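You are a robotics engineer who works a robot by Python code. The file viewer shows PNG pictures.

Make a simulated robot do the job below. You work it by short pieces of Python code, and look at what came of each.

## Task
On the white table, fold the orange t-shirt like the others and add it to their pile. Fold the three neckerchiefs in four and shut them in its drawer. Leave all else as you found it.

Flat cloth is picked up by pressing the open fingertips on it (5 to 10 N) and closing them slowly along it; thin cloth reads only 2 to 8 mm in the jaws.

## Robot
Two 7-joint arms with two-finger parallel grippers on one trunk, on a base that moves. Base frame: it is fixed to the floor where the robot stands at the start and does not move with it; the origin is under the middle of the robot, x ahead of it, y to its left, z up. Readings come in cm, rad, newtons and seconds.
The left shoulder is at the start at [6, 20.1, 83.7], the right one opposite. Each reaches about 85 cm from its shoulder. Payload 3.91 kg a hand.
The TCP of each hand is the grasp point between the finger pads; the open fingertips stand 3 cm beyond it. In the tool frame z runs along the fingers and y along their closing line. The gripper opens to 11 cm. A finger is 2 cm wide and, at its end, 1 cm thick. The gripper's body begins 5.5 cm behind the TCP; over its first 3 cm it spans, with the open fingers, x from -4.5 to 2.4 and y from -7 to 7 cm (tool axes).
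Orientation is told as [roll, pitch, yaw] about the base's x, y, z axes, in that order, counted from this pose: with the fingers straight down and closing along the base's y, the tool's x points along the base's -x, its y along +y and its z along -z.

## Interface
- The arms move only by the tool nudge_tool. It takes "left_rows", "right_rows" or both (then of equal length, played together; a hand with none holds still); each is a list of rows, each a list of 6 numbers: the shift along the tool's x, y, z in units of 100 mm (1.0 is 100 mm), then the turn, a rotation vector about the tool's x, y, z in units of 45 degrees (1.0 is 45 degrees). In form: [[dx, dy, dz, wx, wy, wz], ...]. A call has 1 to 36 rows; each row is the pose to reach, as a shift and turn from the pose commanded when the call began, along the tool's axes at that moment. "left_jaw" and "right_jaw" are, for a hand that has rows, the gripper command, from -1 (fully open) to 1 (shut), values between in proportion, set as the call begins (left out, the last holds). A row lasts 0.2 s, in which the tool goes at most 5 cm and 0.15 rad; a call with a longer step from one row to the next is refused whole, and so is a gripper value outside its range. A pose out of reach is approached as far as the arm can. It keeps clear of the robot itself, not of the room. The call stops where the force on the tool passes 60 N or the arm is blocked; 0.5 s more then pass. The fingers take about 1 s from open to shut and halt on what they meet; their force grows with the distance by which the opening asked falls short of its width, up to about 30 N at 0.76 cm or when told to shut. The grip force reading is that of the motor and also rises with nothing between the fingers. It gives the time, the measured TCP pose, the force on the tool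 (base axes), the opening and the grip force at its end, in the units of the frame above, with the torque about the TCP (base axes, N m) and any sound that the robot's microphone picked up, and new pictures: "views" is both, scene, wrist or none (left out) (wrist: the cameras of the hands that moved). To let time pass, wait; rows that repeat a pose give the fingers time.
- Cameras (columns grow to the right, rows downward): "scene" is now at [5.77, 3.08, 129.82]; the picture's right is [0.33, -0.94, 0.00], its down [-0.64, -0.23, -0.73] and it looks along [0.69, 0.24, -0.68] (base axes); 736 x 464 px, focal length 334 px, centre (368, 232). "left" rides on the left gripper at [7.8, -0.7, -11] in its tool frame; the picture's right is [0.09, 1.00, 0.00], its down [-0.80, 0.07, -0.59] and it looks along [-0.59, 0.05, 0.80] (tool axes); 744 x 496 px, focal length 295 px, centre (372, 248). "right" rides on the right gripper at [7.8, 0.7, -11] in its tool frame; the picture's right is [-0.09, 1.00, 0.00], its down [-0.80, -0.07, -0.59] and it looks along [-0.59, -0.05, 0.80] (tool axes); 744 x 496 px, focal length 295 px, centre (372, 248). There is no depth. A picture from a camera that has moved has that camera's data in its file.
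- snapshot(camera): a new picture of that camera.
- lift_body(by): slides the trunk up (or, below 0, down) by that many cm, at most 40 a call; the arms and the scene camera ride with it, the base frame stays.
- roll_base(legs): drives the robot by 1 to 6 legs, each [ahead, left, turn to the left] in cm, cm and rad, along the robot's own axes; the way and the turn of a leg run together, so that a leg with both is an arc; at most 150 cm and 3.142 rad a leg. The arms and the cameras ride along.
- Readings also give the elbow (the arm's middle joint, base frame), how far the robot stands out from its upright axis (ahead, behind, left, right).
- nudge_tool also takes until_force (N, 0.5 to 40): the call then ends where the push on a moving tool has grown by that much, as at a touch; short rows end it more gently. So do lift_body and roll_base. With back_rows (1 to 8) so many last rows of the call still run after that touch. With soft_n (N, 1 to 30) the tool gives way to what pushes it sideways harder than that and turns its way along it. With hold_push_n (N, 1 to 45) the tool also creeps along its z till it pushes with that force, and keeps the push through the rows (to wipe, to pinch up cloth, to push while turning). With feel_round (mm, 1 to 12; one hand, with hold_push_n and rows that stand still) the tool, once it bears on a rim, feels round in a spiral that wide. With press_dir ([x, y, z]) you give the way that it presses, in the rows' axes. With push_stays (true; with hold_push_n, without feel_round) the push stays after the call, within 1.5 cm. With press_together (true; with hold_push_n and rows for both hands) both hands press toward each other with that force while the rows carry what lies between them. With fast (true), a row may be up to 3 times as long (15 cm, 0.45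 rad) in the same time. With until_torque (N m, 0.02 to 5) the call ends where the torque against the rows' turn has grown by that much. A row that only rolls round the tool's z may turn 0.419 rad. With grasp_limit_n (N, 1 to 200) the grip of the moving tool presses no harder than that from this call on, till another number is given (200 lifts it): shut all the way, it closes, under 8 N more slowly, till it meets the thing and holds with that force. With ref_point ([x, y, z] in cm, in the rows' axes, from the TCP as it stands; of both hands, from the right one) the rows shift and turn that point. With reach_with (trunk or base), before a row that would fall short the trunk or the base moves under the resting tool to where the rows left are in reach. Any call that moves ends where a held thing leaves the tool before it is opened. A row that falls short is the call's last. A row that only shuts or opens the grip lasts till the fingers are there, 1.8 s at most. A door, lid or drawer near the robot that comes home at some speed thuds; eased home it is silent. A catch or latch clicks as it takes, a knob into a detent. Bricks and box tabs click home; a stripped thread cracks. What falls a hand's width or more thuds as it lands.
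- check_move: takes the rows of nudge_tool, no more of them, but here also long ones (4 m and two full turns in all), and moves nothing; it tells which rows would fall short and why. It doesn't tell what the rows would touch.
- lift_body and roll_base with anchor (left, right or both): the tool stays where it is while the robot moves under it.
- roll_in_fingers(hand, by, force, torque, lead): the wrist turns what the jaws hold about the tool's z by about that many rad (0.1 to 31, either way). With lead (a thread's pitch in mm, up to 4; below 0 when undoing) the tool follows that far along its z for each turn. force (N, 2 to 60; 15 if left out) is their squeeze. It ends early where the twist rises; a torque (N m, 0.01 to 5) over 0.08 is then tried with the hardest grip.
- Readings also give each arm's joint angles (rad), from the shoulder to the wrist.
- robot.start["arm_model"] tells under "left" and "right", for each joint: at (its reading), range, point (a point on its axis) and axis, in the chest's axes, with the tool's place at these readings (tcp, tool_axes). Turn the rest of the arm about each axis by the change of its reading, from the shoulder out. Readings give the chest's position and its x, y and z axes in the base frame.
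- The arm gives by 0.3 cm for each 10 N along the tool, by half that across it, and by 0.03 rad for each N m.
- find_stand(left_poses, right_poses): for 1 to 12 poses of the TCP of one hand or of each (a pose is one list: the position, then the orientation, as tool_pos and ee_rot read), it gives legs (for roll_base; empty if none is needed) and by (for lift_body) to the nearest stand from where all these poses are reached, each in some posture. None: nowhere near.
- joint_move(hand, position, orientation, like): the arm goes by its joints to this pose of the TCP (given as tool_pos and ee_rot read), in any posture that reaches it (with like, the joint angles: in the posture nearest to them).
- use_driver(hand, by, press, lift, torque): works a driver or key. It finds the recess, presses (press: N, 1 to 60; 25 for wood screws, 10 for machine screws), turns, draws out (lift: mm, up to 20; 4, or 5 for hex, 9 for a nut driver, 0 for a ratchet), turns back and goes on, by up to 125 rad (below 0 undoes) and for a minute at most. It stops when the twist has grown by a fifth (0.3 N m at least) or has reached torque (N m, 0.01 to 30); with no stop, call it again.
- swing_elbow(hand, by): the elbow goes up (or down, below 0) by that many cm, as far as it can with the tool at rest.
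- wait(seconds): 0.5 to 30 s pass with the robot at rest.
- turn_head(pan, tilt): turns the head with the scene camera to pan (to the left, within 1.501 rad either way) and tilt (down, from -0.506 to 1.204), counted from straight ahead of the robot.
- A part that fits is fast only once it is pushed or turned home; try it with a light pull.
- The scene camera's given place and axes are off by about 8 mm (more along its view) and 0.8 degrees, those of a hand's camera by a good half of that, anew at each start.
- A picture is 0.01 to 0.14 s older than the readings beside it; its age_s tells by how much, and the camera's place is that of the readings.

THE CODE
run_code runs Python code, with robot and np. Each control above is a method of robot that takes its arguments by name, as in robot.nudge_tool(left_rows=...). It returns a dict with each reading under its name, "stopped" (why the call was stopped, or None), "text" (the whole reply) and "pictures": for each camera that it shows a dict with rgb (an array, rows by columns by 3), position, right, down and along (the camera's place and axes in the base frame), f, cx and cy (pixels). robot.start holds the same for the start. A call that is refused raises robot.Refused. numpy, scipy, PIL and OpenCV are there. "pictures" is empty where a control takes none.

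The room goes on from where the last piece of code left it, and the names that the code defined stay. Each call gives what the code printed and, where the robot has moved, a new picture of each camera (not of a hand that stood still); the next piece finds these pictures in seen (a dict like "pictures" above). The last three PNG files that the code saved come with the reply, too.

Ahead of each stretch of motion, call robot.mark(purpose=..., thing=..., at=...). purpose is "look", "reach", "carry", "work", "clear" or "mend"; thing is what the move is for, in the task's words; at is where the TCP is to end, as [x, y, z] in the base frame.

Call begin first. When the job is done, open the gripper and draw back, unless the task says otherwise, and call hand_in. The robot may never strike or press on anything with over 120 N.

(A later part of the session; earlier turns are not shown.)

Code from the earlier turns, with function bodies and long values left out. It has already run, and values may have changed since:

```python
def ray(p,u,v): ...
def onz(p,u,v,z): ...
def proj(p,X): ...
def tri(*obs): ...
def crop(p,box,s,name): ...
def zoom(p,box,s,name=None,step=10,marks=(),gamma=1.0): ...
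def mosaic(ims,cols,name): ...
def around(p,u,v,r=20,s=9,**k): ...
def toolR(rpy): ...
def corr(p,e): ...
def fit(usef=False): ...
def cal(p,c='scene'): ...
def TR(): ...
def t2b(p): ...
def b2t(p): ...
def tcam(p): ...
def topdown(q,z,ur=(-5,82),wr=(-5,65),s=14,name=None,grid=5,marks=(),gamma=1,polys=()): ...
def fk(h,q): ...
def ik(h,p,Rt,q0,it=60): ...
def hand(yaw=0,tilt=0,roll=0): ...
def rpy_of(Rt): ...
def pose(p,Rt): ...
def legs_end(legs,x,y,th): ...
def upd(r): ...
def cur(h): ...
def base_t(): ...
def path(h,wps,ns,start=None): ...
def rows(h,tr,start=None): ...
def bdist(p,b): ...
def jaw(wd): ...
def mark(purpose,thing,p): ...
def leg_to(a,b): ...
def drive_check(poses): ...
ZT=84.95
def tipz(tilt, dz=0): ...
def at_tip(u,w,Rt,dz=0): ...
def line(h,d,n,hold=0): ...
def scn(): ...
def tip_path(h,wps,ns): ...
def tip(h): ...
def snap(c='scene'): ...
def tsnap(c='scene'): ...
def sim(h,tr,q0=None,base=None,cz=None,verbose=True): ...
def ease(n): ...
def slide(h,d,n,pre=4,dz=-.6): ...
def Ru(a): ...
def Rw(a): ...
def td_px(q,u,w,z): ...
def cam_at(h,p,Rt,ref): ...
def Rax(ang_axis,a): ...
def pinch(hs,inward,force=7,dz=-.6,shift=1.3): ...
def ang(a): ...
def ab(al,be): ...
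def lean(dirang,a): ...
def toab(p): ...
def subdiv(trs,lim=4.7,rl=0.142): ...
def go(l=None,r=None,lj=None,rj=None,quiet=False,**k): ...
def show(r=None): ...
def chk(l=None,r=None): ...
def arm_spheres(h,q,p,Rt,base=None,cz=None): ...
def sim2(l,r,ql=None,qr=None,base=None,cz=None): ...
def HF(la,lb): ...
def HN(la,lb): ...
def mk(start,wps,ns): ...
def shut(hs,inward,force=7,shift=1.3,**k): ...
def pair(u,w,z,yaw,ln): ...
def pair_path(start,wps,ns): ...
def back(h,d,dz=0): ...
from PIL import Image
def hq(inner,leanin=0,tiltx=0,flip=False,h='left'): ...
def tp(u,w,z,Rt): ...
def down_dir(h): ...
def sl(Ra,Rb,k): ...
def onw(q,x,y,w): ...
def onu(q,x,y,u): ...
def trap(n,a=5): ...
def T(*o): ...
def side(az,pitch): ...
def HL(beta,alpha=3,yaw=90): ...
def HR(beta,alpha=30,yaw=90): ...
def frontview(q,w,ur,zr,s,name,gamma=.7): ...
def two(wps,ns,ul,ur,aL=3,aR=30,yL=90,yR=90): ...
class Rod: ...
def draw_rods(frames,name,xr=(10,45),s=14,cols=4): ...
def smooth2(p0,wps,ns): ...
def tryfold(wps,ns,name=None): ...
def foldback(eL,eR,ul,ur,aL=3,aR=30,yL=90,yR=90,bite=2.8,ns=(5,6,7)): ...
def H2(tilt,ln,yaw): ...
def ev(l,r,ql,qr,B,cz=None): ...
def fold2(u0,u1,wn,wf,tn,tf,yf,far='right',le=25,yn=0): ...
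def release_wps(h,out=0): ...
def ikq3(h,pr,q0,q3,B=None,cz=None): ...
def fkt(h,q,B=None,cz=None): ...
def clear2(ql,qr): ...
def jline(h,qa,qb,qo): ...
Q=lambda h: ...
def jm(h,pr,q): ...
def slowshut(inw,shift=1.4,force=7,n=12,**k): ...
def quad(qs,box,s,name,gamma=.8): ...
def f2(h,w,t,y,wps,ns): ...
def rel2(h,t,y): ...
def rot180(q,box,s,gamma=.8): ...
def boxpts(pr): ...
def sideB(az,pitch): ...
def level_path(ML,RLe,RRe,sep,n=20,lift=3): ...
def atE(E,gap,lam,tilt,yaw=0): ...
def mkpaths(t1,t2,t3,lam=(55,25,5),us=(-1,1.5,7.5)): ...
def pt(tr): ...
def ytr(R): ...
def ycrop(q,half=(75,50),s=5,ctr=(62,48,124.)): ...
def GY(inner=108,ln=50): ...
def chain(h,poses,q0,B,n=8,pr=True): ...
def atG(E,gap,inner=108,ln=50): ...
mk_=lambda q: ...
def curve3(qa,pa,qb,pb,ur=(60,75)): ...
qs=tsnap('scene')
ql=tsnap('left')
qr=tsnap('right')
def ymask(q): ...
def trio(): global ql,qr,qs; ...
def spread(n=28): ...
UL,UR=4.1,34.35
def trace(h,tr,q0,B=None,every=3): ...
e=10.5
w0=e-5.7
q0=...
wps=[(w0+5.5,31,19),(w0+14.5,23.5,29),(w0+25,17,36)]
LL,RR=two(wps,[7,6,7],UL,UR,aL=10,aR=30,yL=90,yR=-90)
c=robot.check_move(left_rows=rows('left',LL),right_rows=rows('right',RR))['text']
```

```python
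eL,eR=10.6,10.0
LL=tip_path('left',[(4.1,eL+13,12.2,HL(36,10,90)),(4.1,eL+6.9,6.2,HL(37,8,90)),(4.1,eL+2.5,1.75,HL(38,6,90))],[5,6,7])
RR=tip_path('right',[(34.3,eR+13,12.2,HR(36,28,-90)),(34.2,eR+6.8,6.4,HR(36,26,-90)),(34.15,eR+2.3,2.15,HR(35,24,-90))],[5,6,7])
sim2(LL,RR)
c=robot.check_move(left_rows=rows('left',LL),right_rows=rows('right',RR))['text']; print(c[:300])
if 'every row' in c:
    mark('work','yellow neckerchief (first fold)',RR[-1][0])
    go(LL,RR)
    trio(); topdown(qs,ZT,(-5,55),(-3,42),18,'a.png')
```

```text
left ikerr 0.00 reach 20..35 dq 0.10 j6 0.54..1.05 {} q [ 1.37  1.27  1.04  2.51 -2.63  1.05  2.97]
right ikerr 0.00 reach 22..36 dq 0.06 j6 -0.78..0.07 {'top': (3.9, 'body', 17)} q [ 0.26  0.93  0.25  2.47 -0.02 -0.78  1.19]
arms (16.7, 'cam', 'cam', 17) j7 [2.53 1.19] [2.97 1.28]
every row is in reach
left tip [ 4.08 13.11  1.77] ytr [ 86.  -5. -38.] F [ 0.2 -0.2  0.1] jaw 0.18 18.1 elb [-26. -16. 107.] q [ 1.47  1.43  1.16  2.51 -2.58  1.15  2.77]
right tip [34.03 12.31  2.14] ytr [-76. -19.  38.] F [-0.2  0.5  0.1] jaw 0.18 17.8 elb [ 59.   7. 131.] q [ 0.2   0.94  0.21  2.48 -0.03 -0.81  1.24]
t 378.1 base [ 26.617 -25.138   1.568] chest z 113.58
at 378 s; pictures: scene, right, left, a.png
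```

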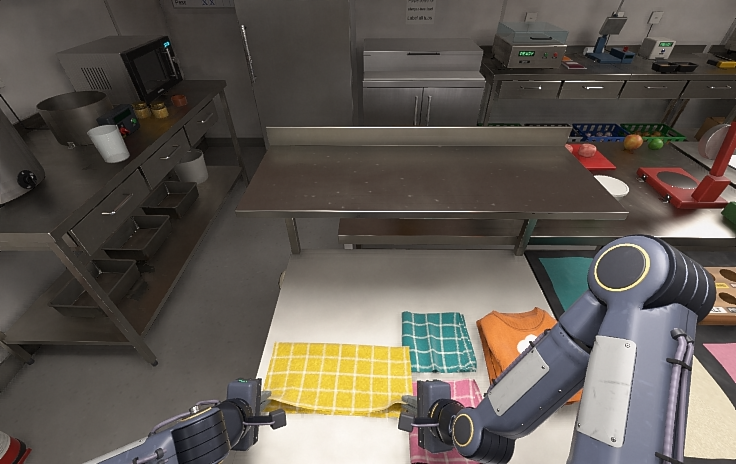

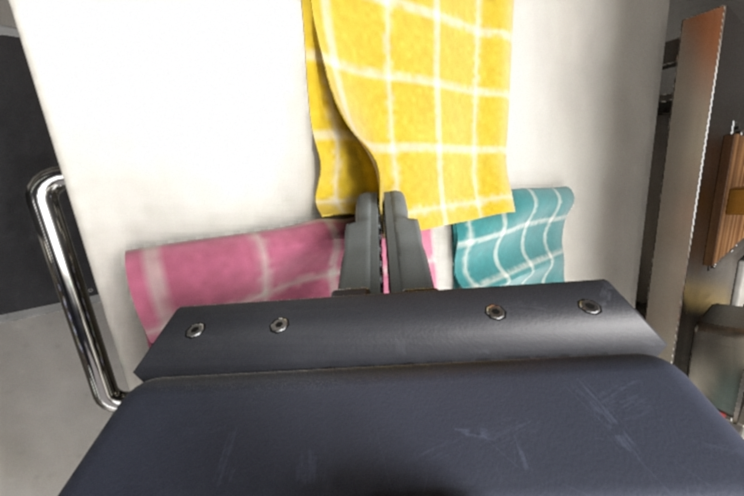

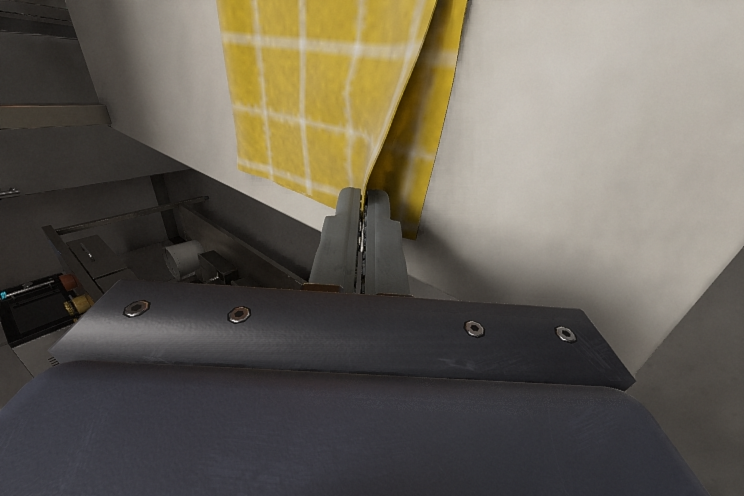

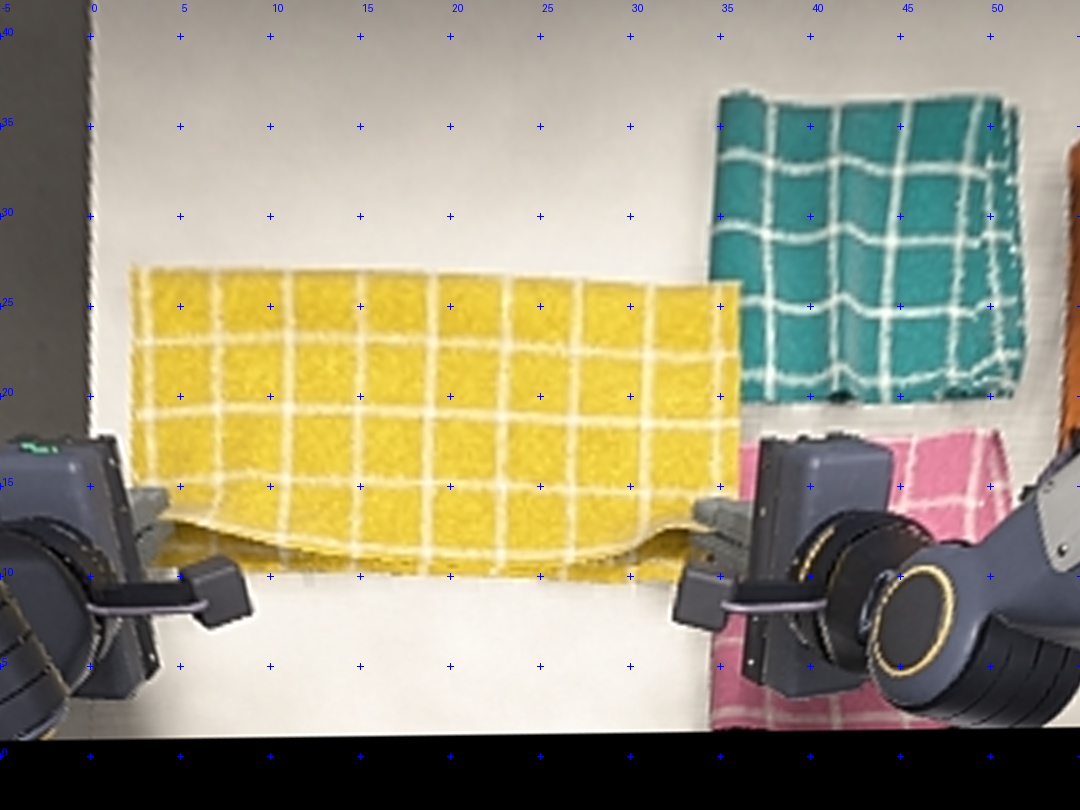

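```python
uL,wL,zL=tip('left'); uR,wR,zR=tip('right'); RL=cur('left')[1]; RRr=cur('right')[1]
HLe=H2(19,3.5,0); HRe=H2(13,3.5,176)
LL=tip_path('left',[(uL,wL-.3,zL+.3,RL),(uL,wL-1.5,zL+.4,RL),(uL,wL-4.5,zL+1.4,RL),(3.9,8.5,6.5,sl(RL,HLe,.3)),(3.6,11.5,6.5,sl(RL,HLe,.85)),(3.5,12.6,4.5,HLe)],[2,2,3,4,8,4])
RR=tip_path('right',[(uR,wR-.3,zR+.45,RRr),(uR,wR-1.5,zR+.7,RRr),(uR,wR-4.5,zR+2,RRr),(31,11,9,sl(RRr,HRe,.25)),(11,24,9,sl(RRr,HRe,.8)),(3.5,25.2,4.5,HRe)],[2,2,3,4,8,4])
print(len(subdiv({'left':LL,'right':RR})['left']))
ql_,qr_=sim2(LL,RR)
trace('left',LL,Q('left'),every=4); trace('right',RR,Q('right'),every=4)
Fl,Fr=fold2(3.5,32.8,12.6,25.2,19,13,176)
print(ev(Fl,Fr,ql_,qr_,base_t()))
print(robot.check_move(left_rows=rows('left',LL),right_rows=rows('right',RR))['text'][:300])
```

```text
23
left ikerr 1.28 reach 17..25 dq 0.12 j6 0.78..1.19 {} q [ 1.05  0.81  1.02  2.37 -1.85  0.84  1.33]
right ikerr 0.73 reach 17..60 dq 0.21 j6 -1.21..-0.74 {} q [-0.63  1.5   0.49  0.83  2.09 -1.21  1.3 ]
arms (0.4, 'bo', 'bo', 17) j7 [1.33 1.21] [2.8  1.43]
   0 [ 1.45  1.44  1.16  2.51 -2.58  1.17  2.78] [-26. -15. 106.] 0.0
   4 [ 1.52  1.43  1.14  2.59 -2.61  1.18  2.79] [-26. -17. 107.] 0.0
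   8 [ 1.52  1.22  1.23  2.62 -2.42  1.08  2.64] [-27. -17. 114.] 1.21
   12 [ 1.43  0.94  1.27  2.59 -2.13  0.87  2.23] [-26. -15. 123.] 0.0
   16 [ 1.26  0.79  1.17  2.48 -1.91  0.78  1.76] [-23. -12. 128.] 0.0
   20 [ 1.11  0.77  1.08  2.4  -1.81  0.81  1.42] [-22.  -9. 129.] 0.0
   22 [ 1.05  0.81  1.02  2.37 -1.85  0.84  1.33] [-21.  -7. 128.] 0.0
   0 [ 0.21  0.92  0.21  2.48 -0.03 -0.79  1.24] [ 59.   7. 131.] 0.0
   4 [ 0.2   0.93  0.21  2.56 -0.02 -0.88  1.24] [ 59.   7. 131.] 0.0
   8 [ 0.05  0.79  0.34  2.62  0.35 -0.87  1.37] [ 56.   5. 136.] 0.0
   12 [-0.26  0.76  0.4   2.32  1.11 -0.74  1.41] [ 50.   3. 139.] 0.0
   16 [-0.44  1.04  0.43  1.68  1.75 -0.9   1.22] [ 41.   7. 134.] 0.0
   20 [-0.57  1.34  0.48  1.1   2.02 -1.14  1.26] [ 33.   8. 127.] 0.0
   22 [-0.63  1.5   0.49  0.83  2.09 -1.21  1.3 ] [ 29.   8. 123.] 0.0
({'err': 0.0, 'reach': 59, 'arms': (4.0, 'bo', 'bo', 22), 'j7': array([1.82, 1.37]), 'q2': array([1.45, 1.55]), 'dq': 0.11}, array([-0.339,  1.447,  0.755,  1.672, -1.568,  1.587,  1.82 ]), array([ 0.366,  0.996,  0.554,  1.819,  1.994, -0.389,  1.061]))
every row is in reach
at 378 s; pictures: scene
```

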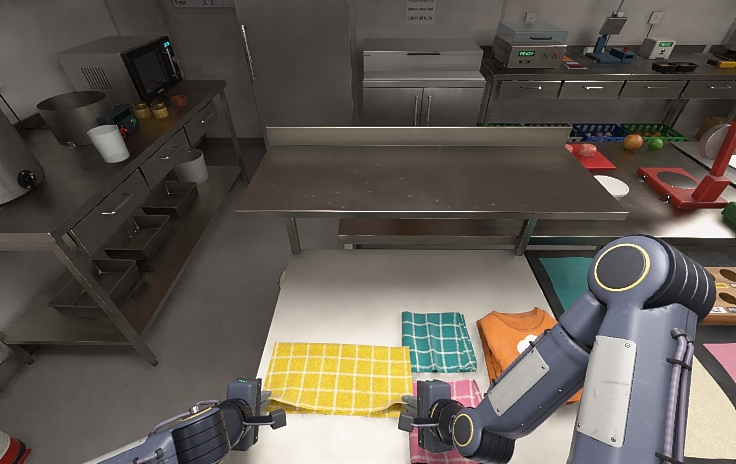

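```python
LL=tip_path('left',[(uL,wL-.3,zL+.3,RL),(uL,wL-1.5,zL+.4,HL(36,6,90)),(uL,wL-4.2,zL+1.5,HL(29,6,90)),(3.9,9.3,6.5,Ru(22)@Rw(5)@hand(62)),(3.6,11.3,6.5,Ru(19)@Rw(3.5)@hand(8)),(3.5,12.6,4.5,HLe)],[2,2,3,4,8,4])
RR=tip_path('right',[(uR,wR-.3,zR+.45,RRr),(uR,wR-1.5,zR+.7,HR(33,24,-90)),(uR,wR-4.2,zR+2,HR(26,22,-90)),(31,13,9,HR(22,14,-116)),(12,26,9,HR(14,0,-174)),(3.5,25.2,4.5,HRe)],[2,2,3,4,8,4])
print(len(subdiv({'left':LL,'right':RR})['left']))
ql_,qr_=sim2(LL,RR)
print(ev(Fl,Fr,ql_,qr_,base_t()))
c=robot.check_move(left_rows=rows('left',LL),right_rows=rows('right',RR))['text']; print(c[:300])
```

```text
23
left ikerr 0.00 reach 18..25 dq 0.13 j6 1.03..1.22 {} q [ 1.16  0.98  1.19  2.37 -1.87  1.03  1.26]
right ikerr 0.00 reach 19..60 dq 0.38 j6 -1.08..-0.05 {} q [-0.79  1.46  0.06  0.83  2.56 -1.08  1.16]
arms (3.4, 'wr', 'fo', 22) j7 [1.26 0.75] [2.79 1.34]
({'err': 0.0, 'reach': 59, 'arms': (3.5, 'wr', 'fo', 12), 'j7': array([1.82, 1.19]), 'q2': array([1.51, 1.5 ]), 'dq': 0.11}, array([-0.279,  1.507,  0.844,  1.672, -1.644,  1.678,  1.816]), array([ 0.159,  0.922,  0.275,  1.819,  2.538, -0.232,  0.639]))
every row is in reach
at 378 s; pictures: scene
```

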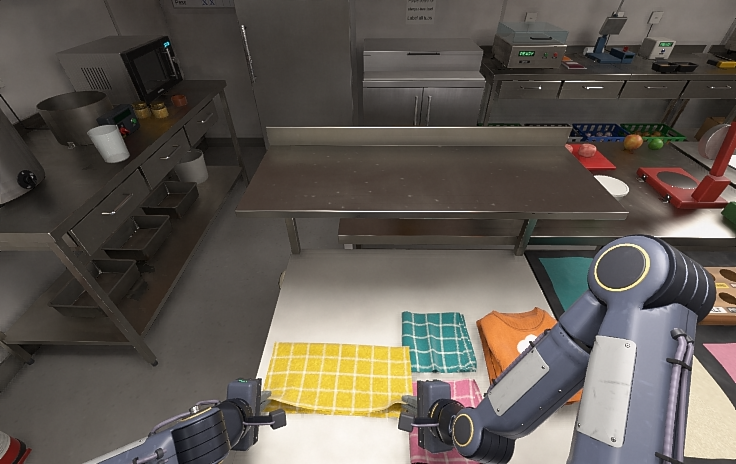

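```python
RR=tip_path('right',[(uR,wR-.3,zR+.45,RRr),(uR,wR-1.5,zR+.7,HR(34,24,-90)),(uR,wR-4.2,zR+2,HR(31,22,-90)),(30.5,11.5,9,HR(31,14,-116)),(12,26,9,HR(20,1,-174)),(3.5,25.2,4.5,HRe)],[2,2,3,4,8,4])
print(len(subdiv({'left':LL,'right':RR})['left']))
ql_,qr_=sim2(LL,RR)
print(ev(Fl,Fr,ql_,qr_,base_t()))
c=robot.check_move(left_rows=rows('left',LL),right_rows=rows('right',RR))['text']; print(c[:300])
```

```text
23
left ikerr 0.00 reach 18..25 dq 0.13 j6 1.03..1.22 {} q [ 1.16  0.98  1.19  2.37 -1.87  1.03  1.26]
right ikerr 0.00 reach 18..60 dq 0.21 j6 -1.18..-0.60 {} q [-0.66  1.49  0.4   0.83  2.19 -1.18  1.28]
arms (2.9, 'bo', 'bo', 17) j7 [1.26 1.22] [2.79 1.43]
({'err': 0.0, 'reach': 59, 'arms': (4.0, 'bo', 'bo', 22), 'j7': array([1.82, 1.34]), 'q2': array([1.51, 1.53]), 'dq': 0.11}, array([-0.279,  1.507,  0.844,  1.672, -1.644,  1.678,  1.816]), array([ 0.309,  0.97 ,  0.476,  1.819,  2.106, -0.337,  0.985]))
every row is in reach
at 378 s; pictures: scene
```

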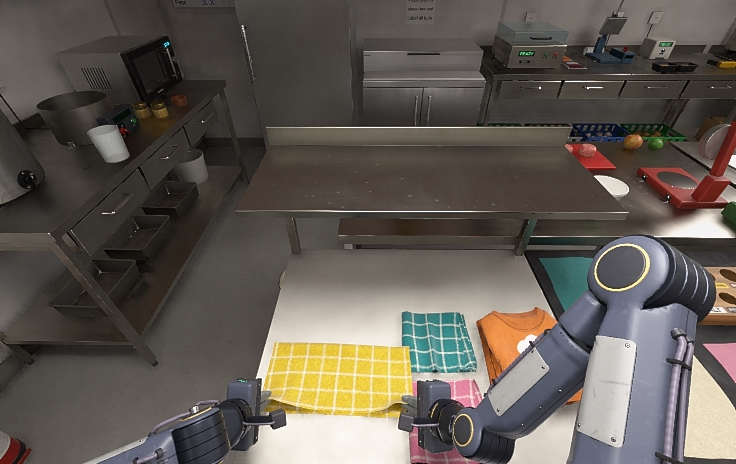

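```python
mark('clear','yellow neckerchief',LL[-1][0])
go(LL,RR,lj=jaw(1.6),rj=jaw(1.6))
trio(); topdown(qs,ZT,(-5,55),(-3,42),18,'a.png')
a=topdown(ql,ZT,(-2,12),(6,20),50,None,grid=1); b=topdown(qr,ZT,(-2,12),(17,31),50,None,grid=1)
M=Image.new('RGB',(1400,700)); M.paste(a,(0,0)); M.paste(b,(700,0)); M.save('b.png')
```

```text
left tip [ 3.45 12.6   4.41] ytr [ 1. 19. -3.] F [-0.  -0.3  0.1] jaw 1.59 0.0 elb [-25.  -9. 119.] q [ 1.21  1.07  1.26  2.37 -1.88  1.14  1.23]
right tip [ 3.39 25.09  4.4 ] ytr [177. -13.   3.] F [-0.4  0.3  0.3] jaw 1.59 0.1 elb [ 29.   8. 123.] q [-0.65  1.5   0.44  0.83  2.14 -1.19  1.3 ]
t 383.3 base [ 26.617 -25.138   1.568] chest z 113.71
at 383 s; pictures: scene, right, left, a.png, b.png
```

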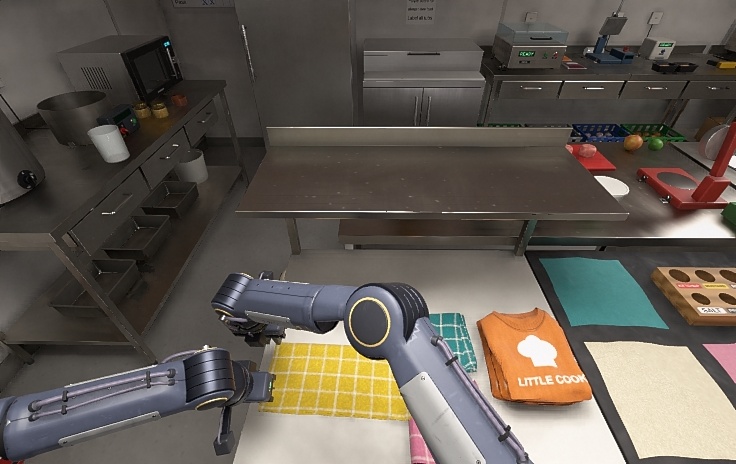

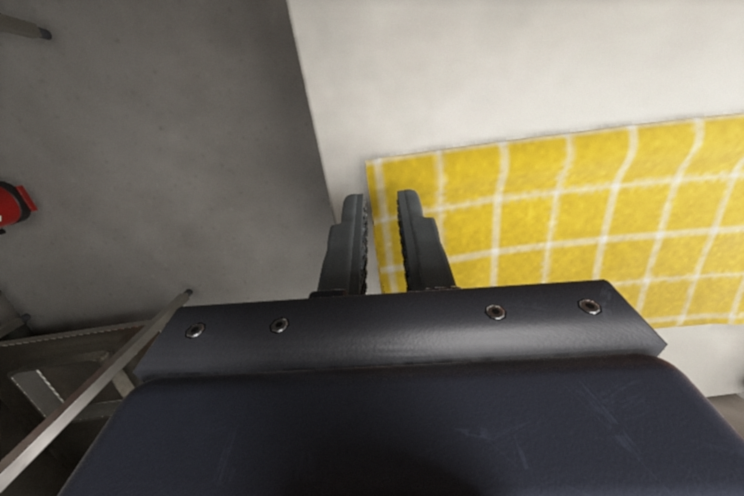

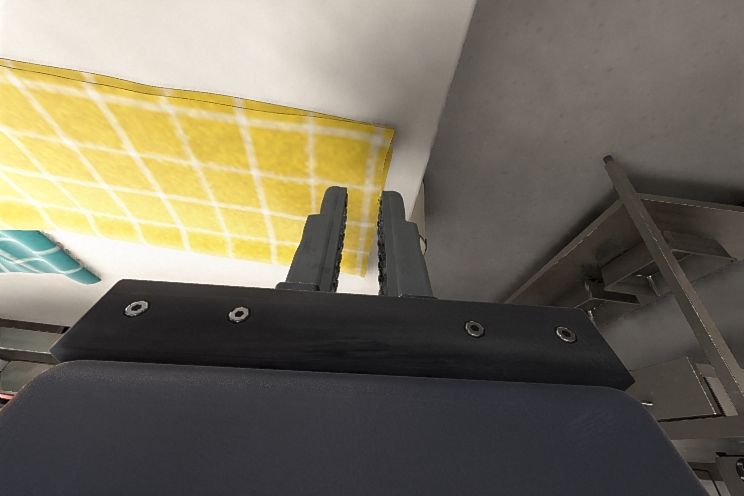

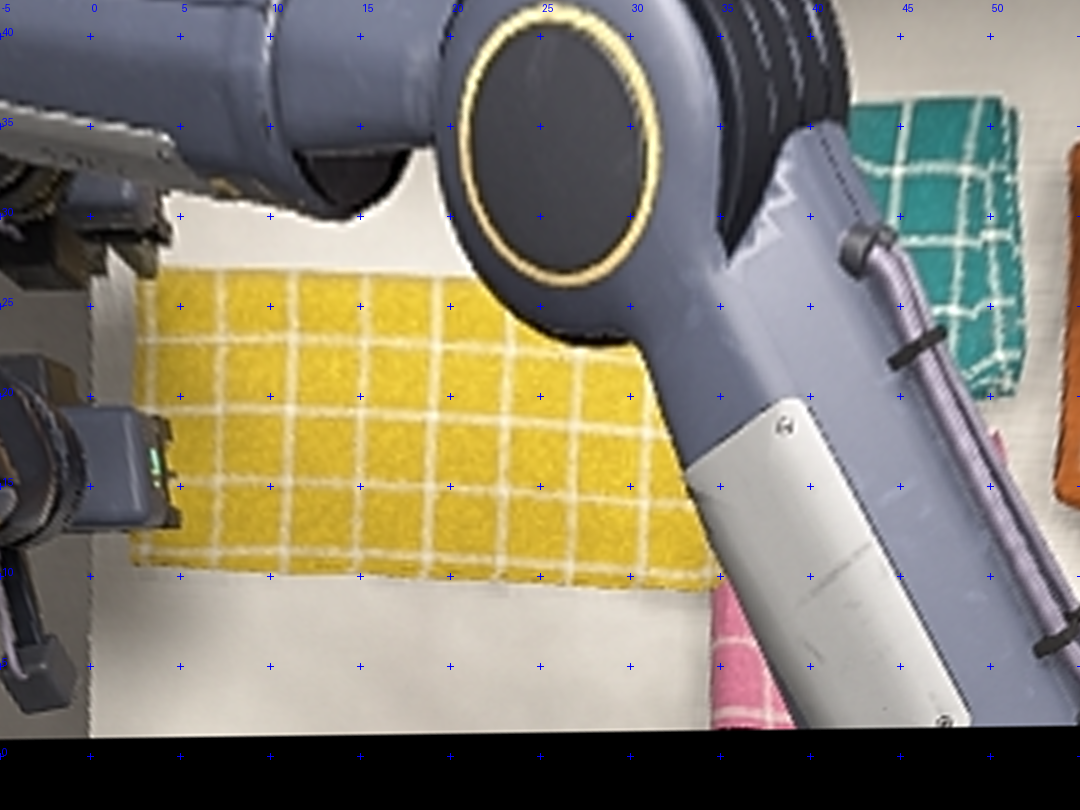

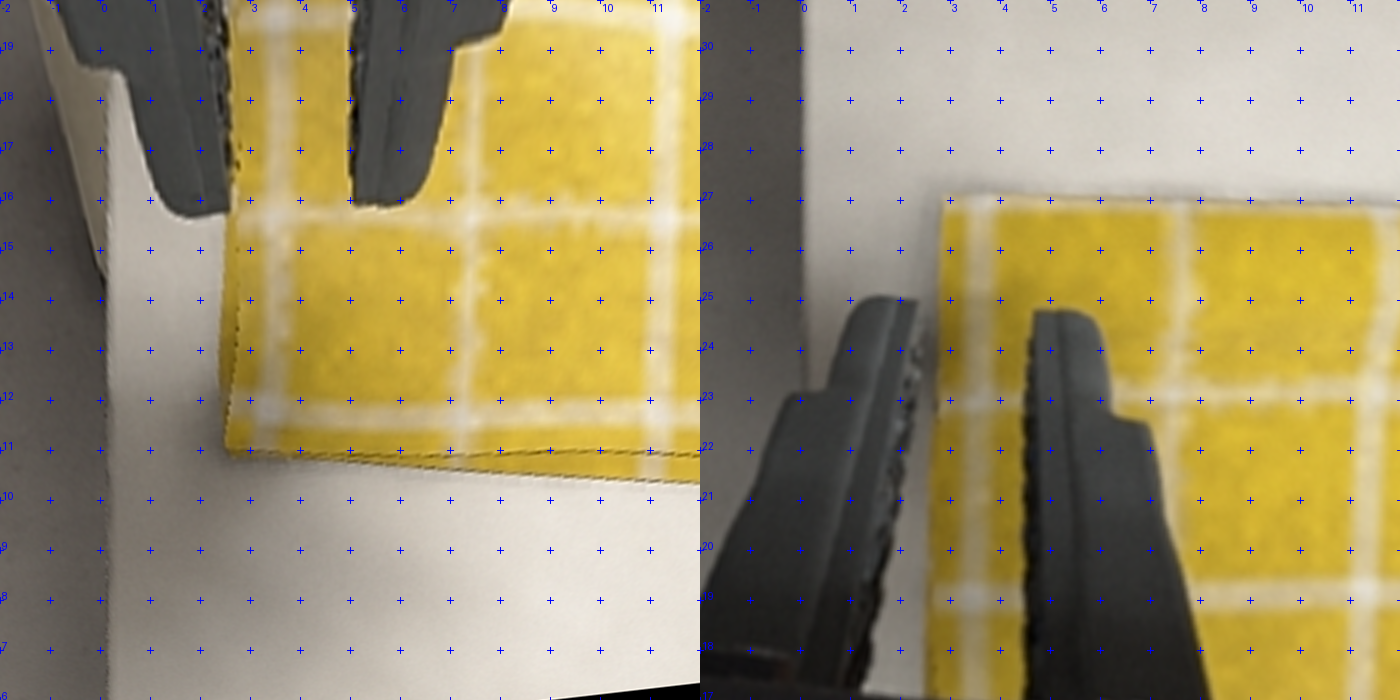

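```python
LL=path('left',[tp(3.7,12.85,ZT+2.4,HLe),tp(3.75,12.95,ZT+1.05,HLe)],[3,3]); RR=path('right',[tp(3.95,25.15,ZT+2.4,HRe),tp(4.05,25.2,ZT+.95,HRe)],[3,3])
sim2(LL,RR)
mark('reach','left end of the yellow neckerchief',LL[-1][0])
go(LL,RR,lj=jaw(3.6),rj=jaw(3.6),quiet=True,grasp_limit_n=20)
go(line('left',[0,0,-.5],1,4),line('right',[0,0,-.5],1,4),hold_push_n=7)
trio(); quad([ql,qr],(270,130,480,290),3.8,'a.png')
```

```text
left ikerr 0.00 reach 25..25 dq 0.04 j6 1.13..1.14 {} q [ 1.18  1.17  1.15  2.34 -2.03  1.13  1.26]
right ikerr 0.00 reach 59..59 dq 0.02 j6 -1.17..-1.13 {} q [-0.62  1.54  0.42  0.85  2.12 -1.13  1.32]
arms (3.6, 'bo', 'bo', 5) j7 [1.24 1.3 ] [1.26 1.32]
left tip [ 3.73 13.07  0.52] ytr [ 1. 19. -3.] F [-0.2 -0.6  8.1] jaw 3.59 0.1 elb [-25.  -7. 116.] q [ 1.19  1.17  1.13  2.34 -2.06  1.12  1.26]
right tip [ 4.14 25.37  0.36] ytr [177. -13.   3.] F [ 2.2 -2.   7.1] jaw 3.55 0.0 elb [ 29.   8. 121.] q [-0.62  1.56  0.42  0.84  2.12 -1.12  1.31]
t 386.8 base [ 26.613 -25.147   1.568] chest z 113.71
at 387 s; pictures: scene, right, left, a.png
```

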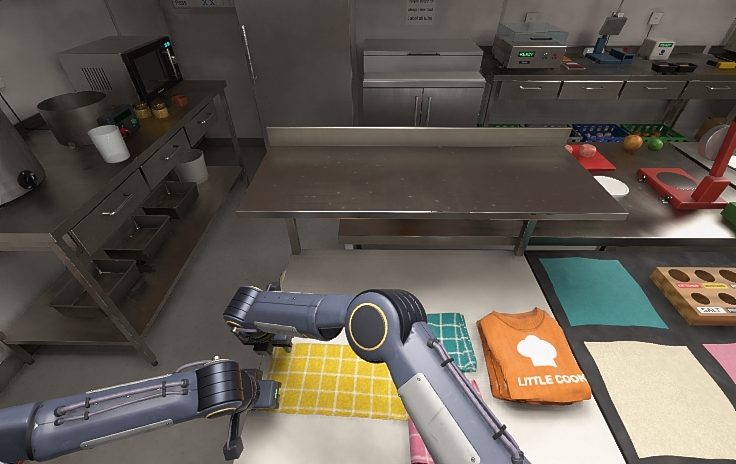

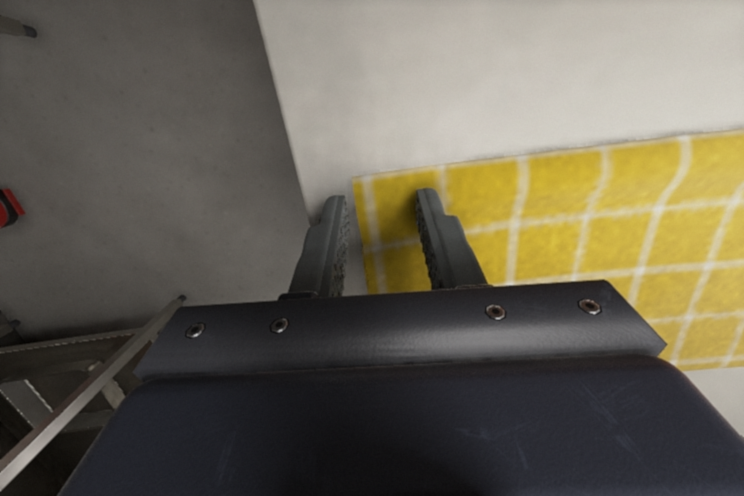

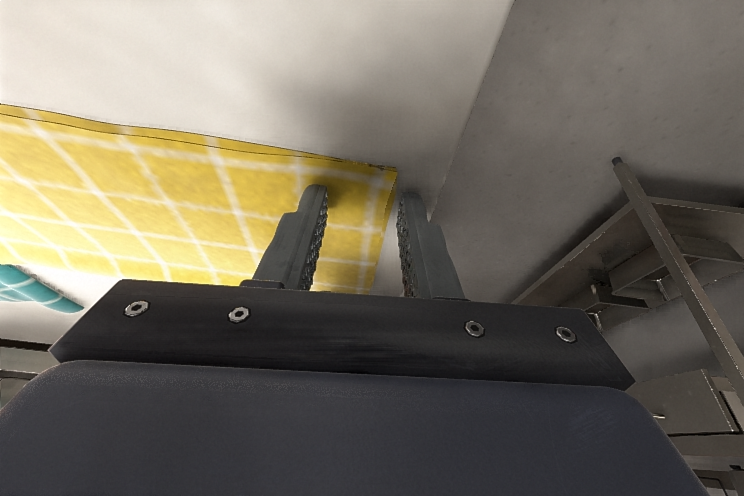

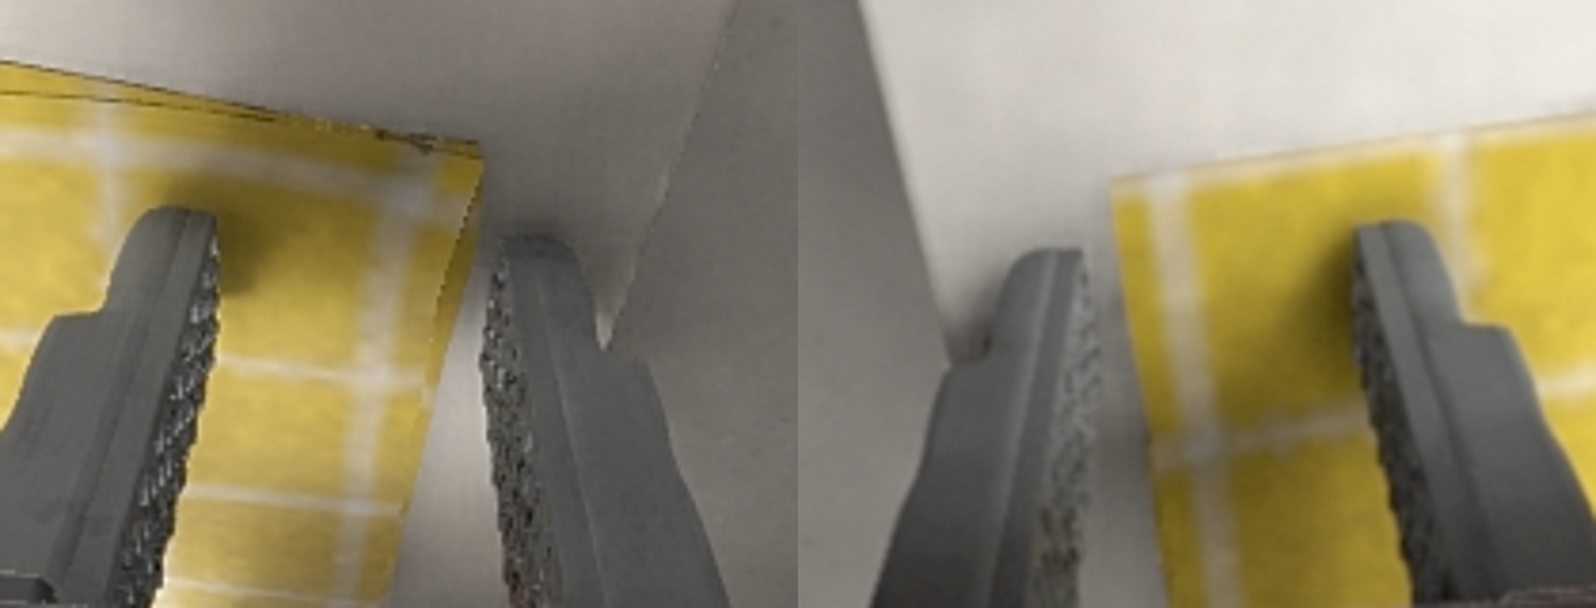

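```python
b={}
prof=np.r_[np.linspace(.06,1,11),1,1]
for h in ('left','right'):
    p,Rt=cur(h); b[h]=[(p+np.array([1.45*k,0,0]),Rt) for k in prof]
mark('reach','left end of the yellow neckerchief',b['left'][-1][0])
go(b['left'],b['right'],lj=1,rj=1,hold_push_n=7,grasp_limit_n=7.5)
trio(); quad([ql,qr],(270,130,480,290),3.8,'a.png')
```

```text
left tip [ 5.15 13.25  0.57] ytr [ 1. 20. -4.] F [-1.3  2.1  6.8] jaw 0.3 6.3 elb [-24.  -6. 116.] q [ 1.14  1.19  1.12  2.35 -2.08  1.14  1.31]
right tip [ 5.44 25.29  0.41] ytr [177. -13.   3.] F [-0.9 -3.4  8.1] jaw 0.22 7.9 elb [ 30.   9. 122.] q [-0.6   1.52  0.42  0.91  2.1  -1.1   1.34]
t 392.2 base [ 26.617 -25.138   1.568] chest z 113.71
at 392 s; pictures: scene, right, left, a.png
```

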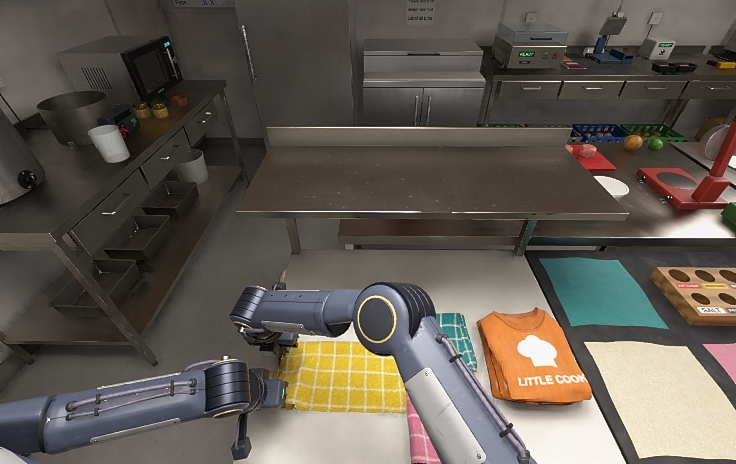

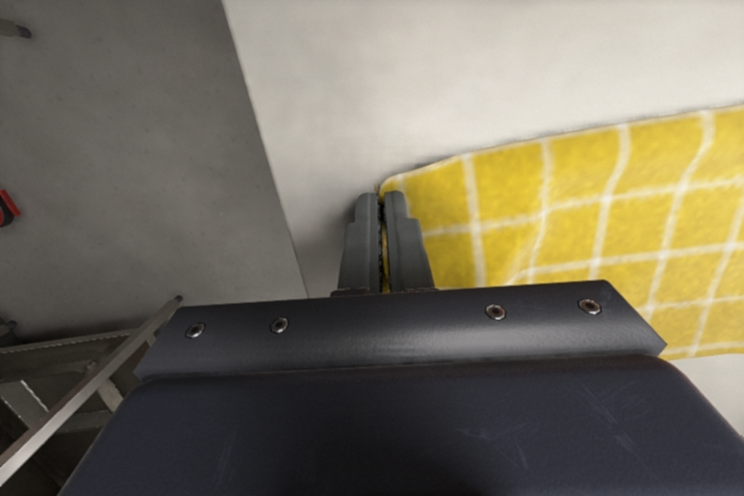

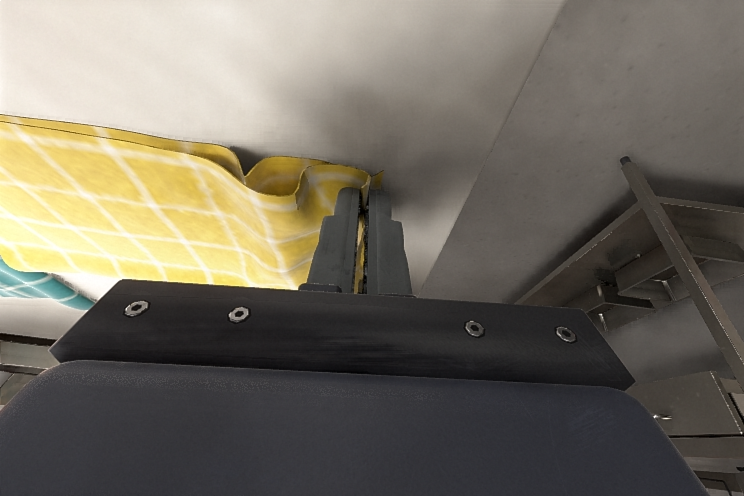

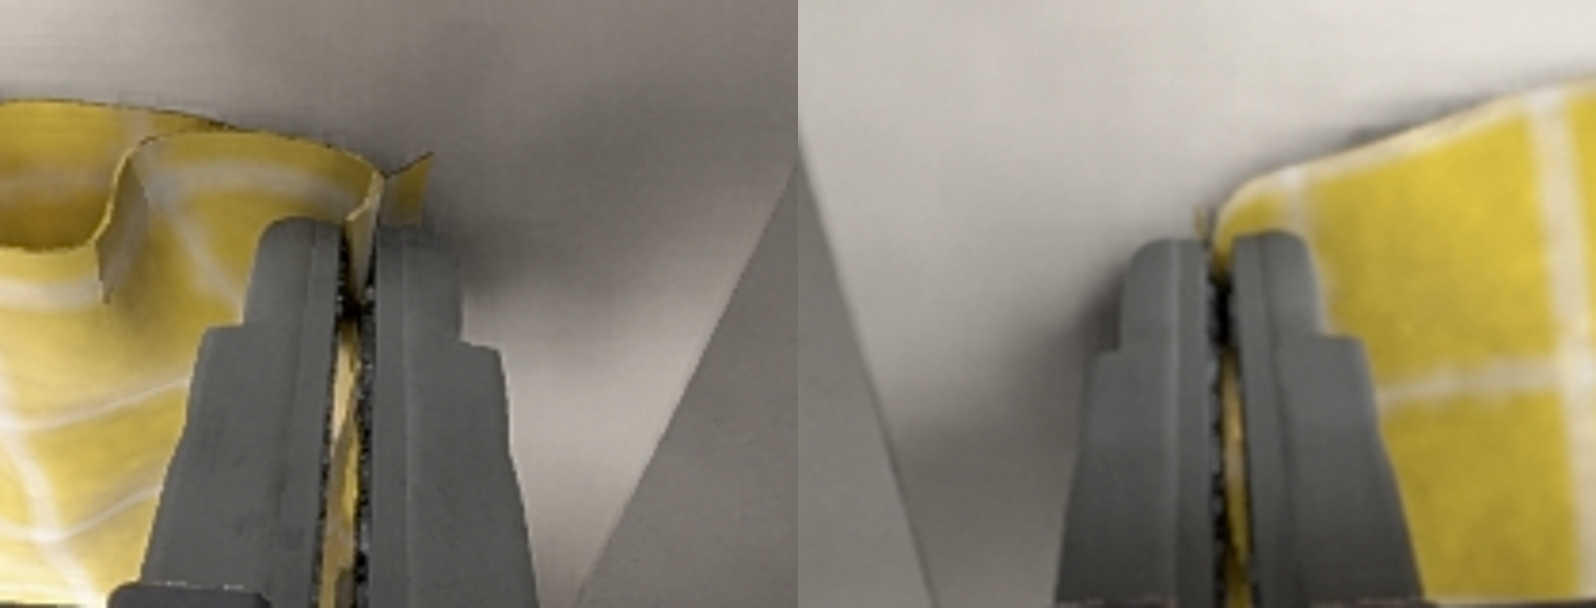

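```python
a=zoom(ql,(220,135,410,255),8,'a.png',step=10,gamma=.65)
b=zoom(qr,(340,150,480,240),8,'b.png',step=10,gamma=.7)
zoom(qs,(255,325,345,420),10,'c.png',step=10,gamma=.7)
```

```text
at 392 s; pictures: a.png, b.png, c.png
```

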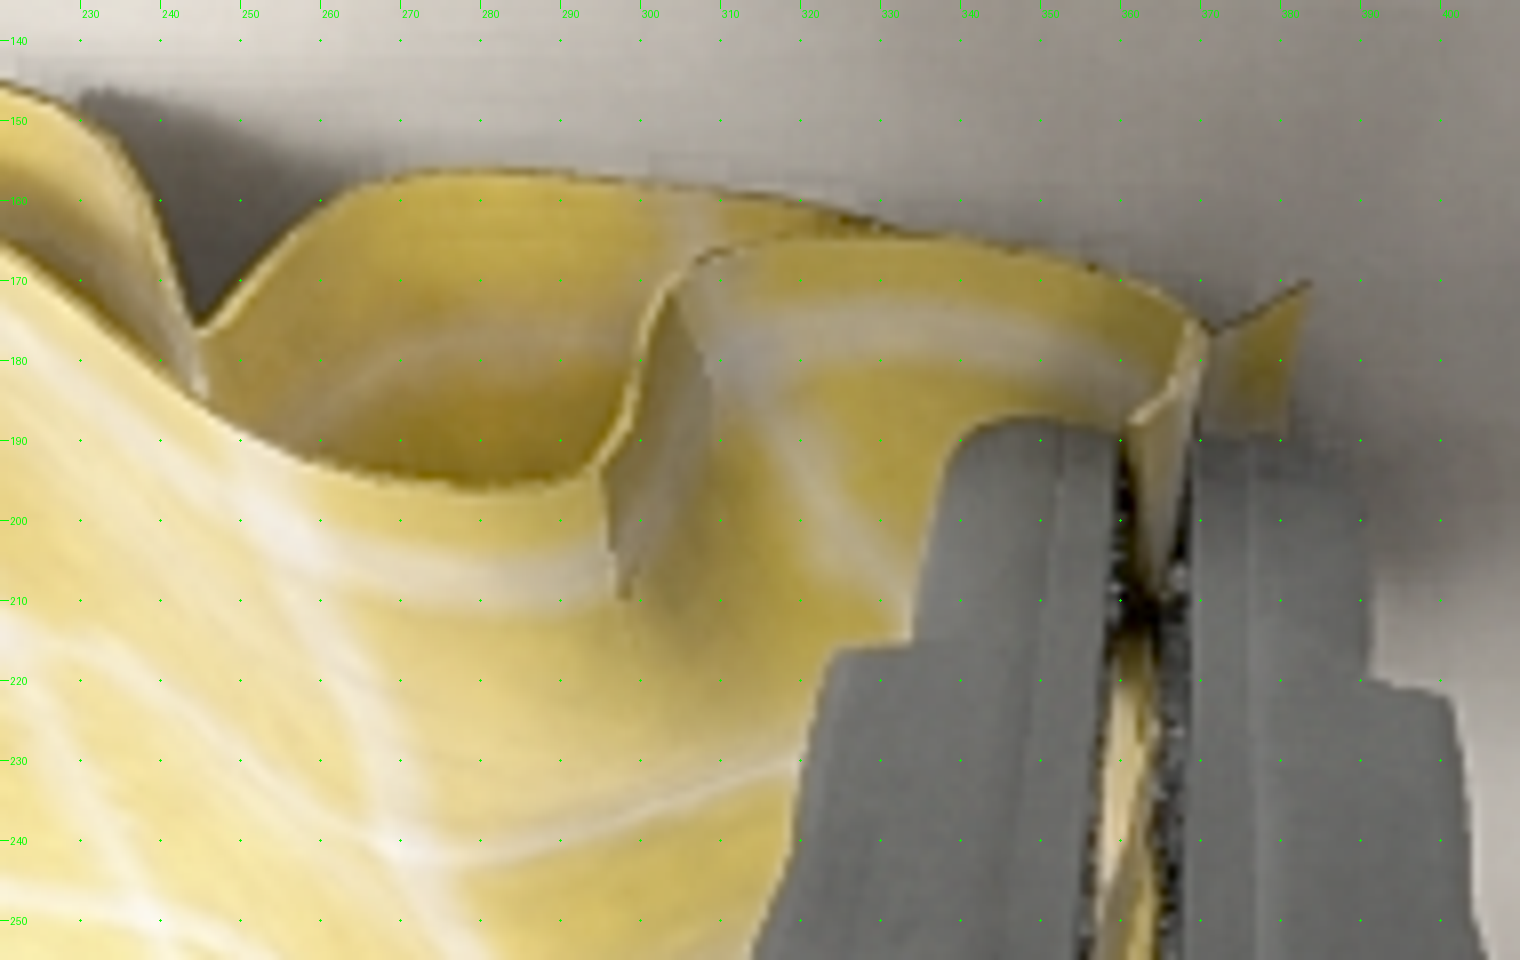

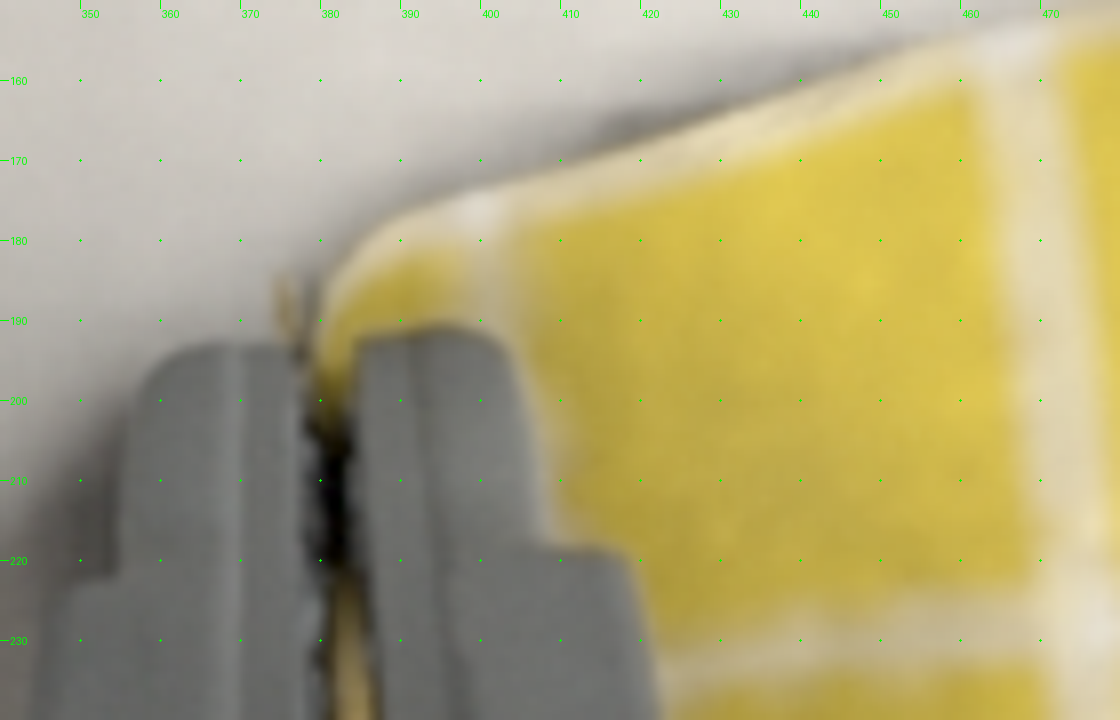

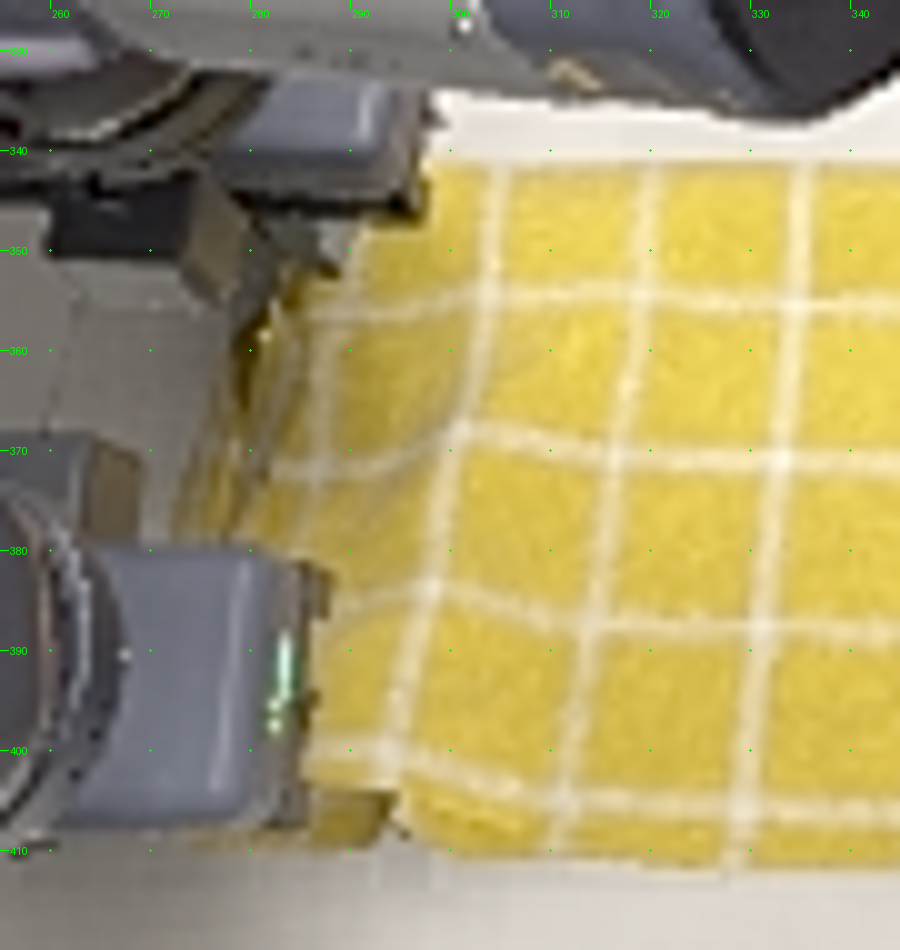

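```python
mark('work','yellow neckerchief (second fold)',(32.5,12,ZT+4.6))
LL=tip_path('left',[(5.15,13.25,.7,H2(19.5,3.5,0)),(5.2,13.2,3.8,H2(19,2,0))],[2,4]); RR=tip_path('right',[(5.44,25.3,.55,H2(13,3.5,176)),(5.5,25.3,3.7,H2(13,2,176))],[2,4])
go(LL,RR,lj=1,rj=1,grasp_limit_n=20)
trio(); quad([ql,qr],(250,110,480,290),3.4,'a.png',gamma=.65); zoom(qs,(255,325,345,420),8,'c.png',step=10,gamma=.7)
```

```text
left tip [ 5.25 13.09  3.49] ytr [ 1. 19. -2.] F [0.3 2.5 0.4] jaw 0.18 18.0 elb [-23.  -5. 119.] q [ 1.1   1.11  1.2   2.36 -1.94  1.18  1.32]
right tip [ 5.63 25.24  3.29] ytr [177. -13.   2.] F [-0.4 -2.6 -0.3] jaw 0.22 17.2 elb [ 31.   9. 124.] q [-0.59  1.45  0.43  0.97  2.11 -1.11  1.35]
t 393.8 base [ 26.617 -25.138   1.568] chest z 113.7
at 394 s; pictures: scene, right, left, a.png, c.png
```

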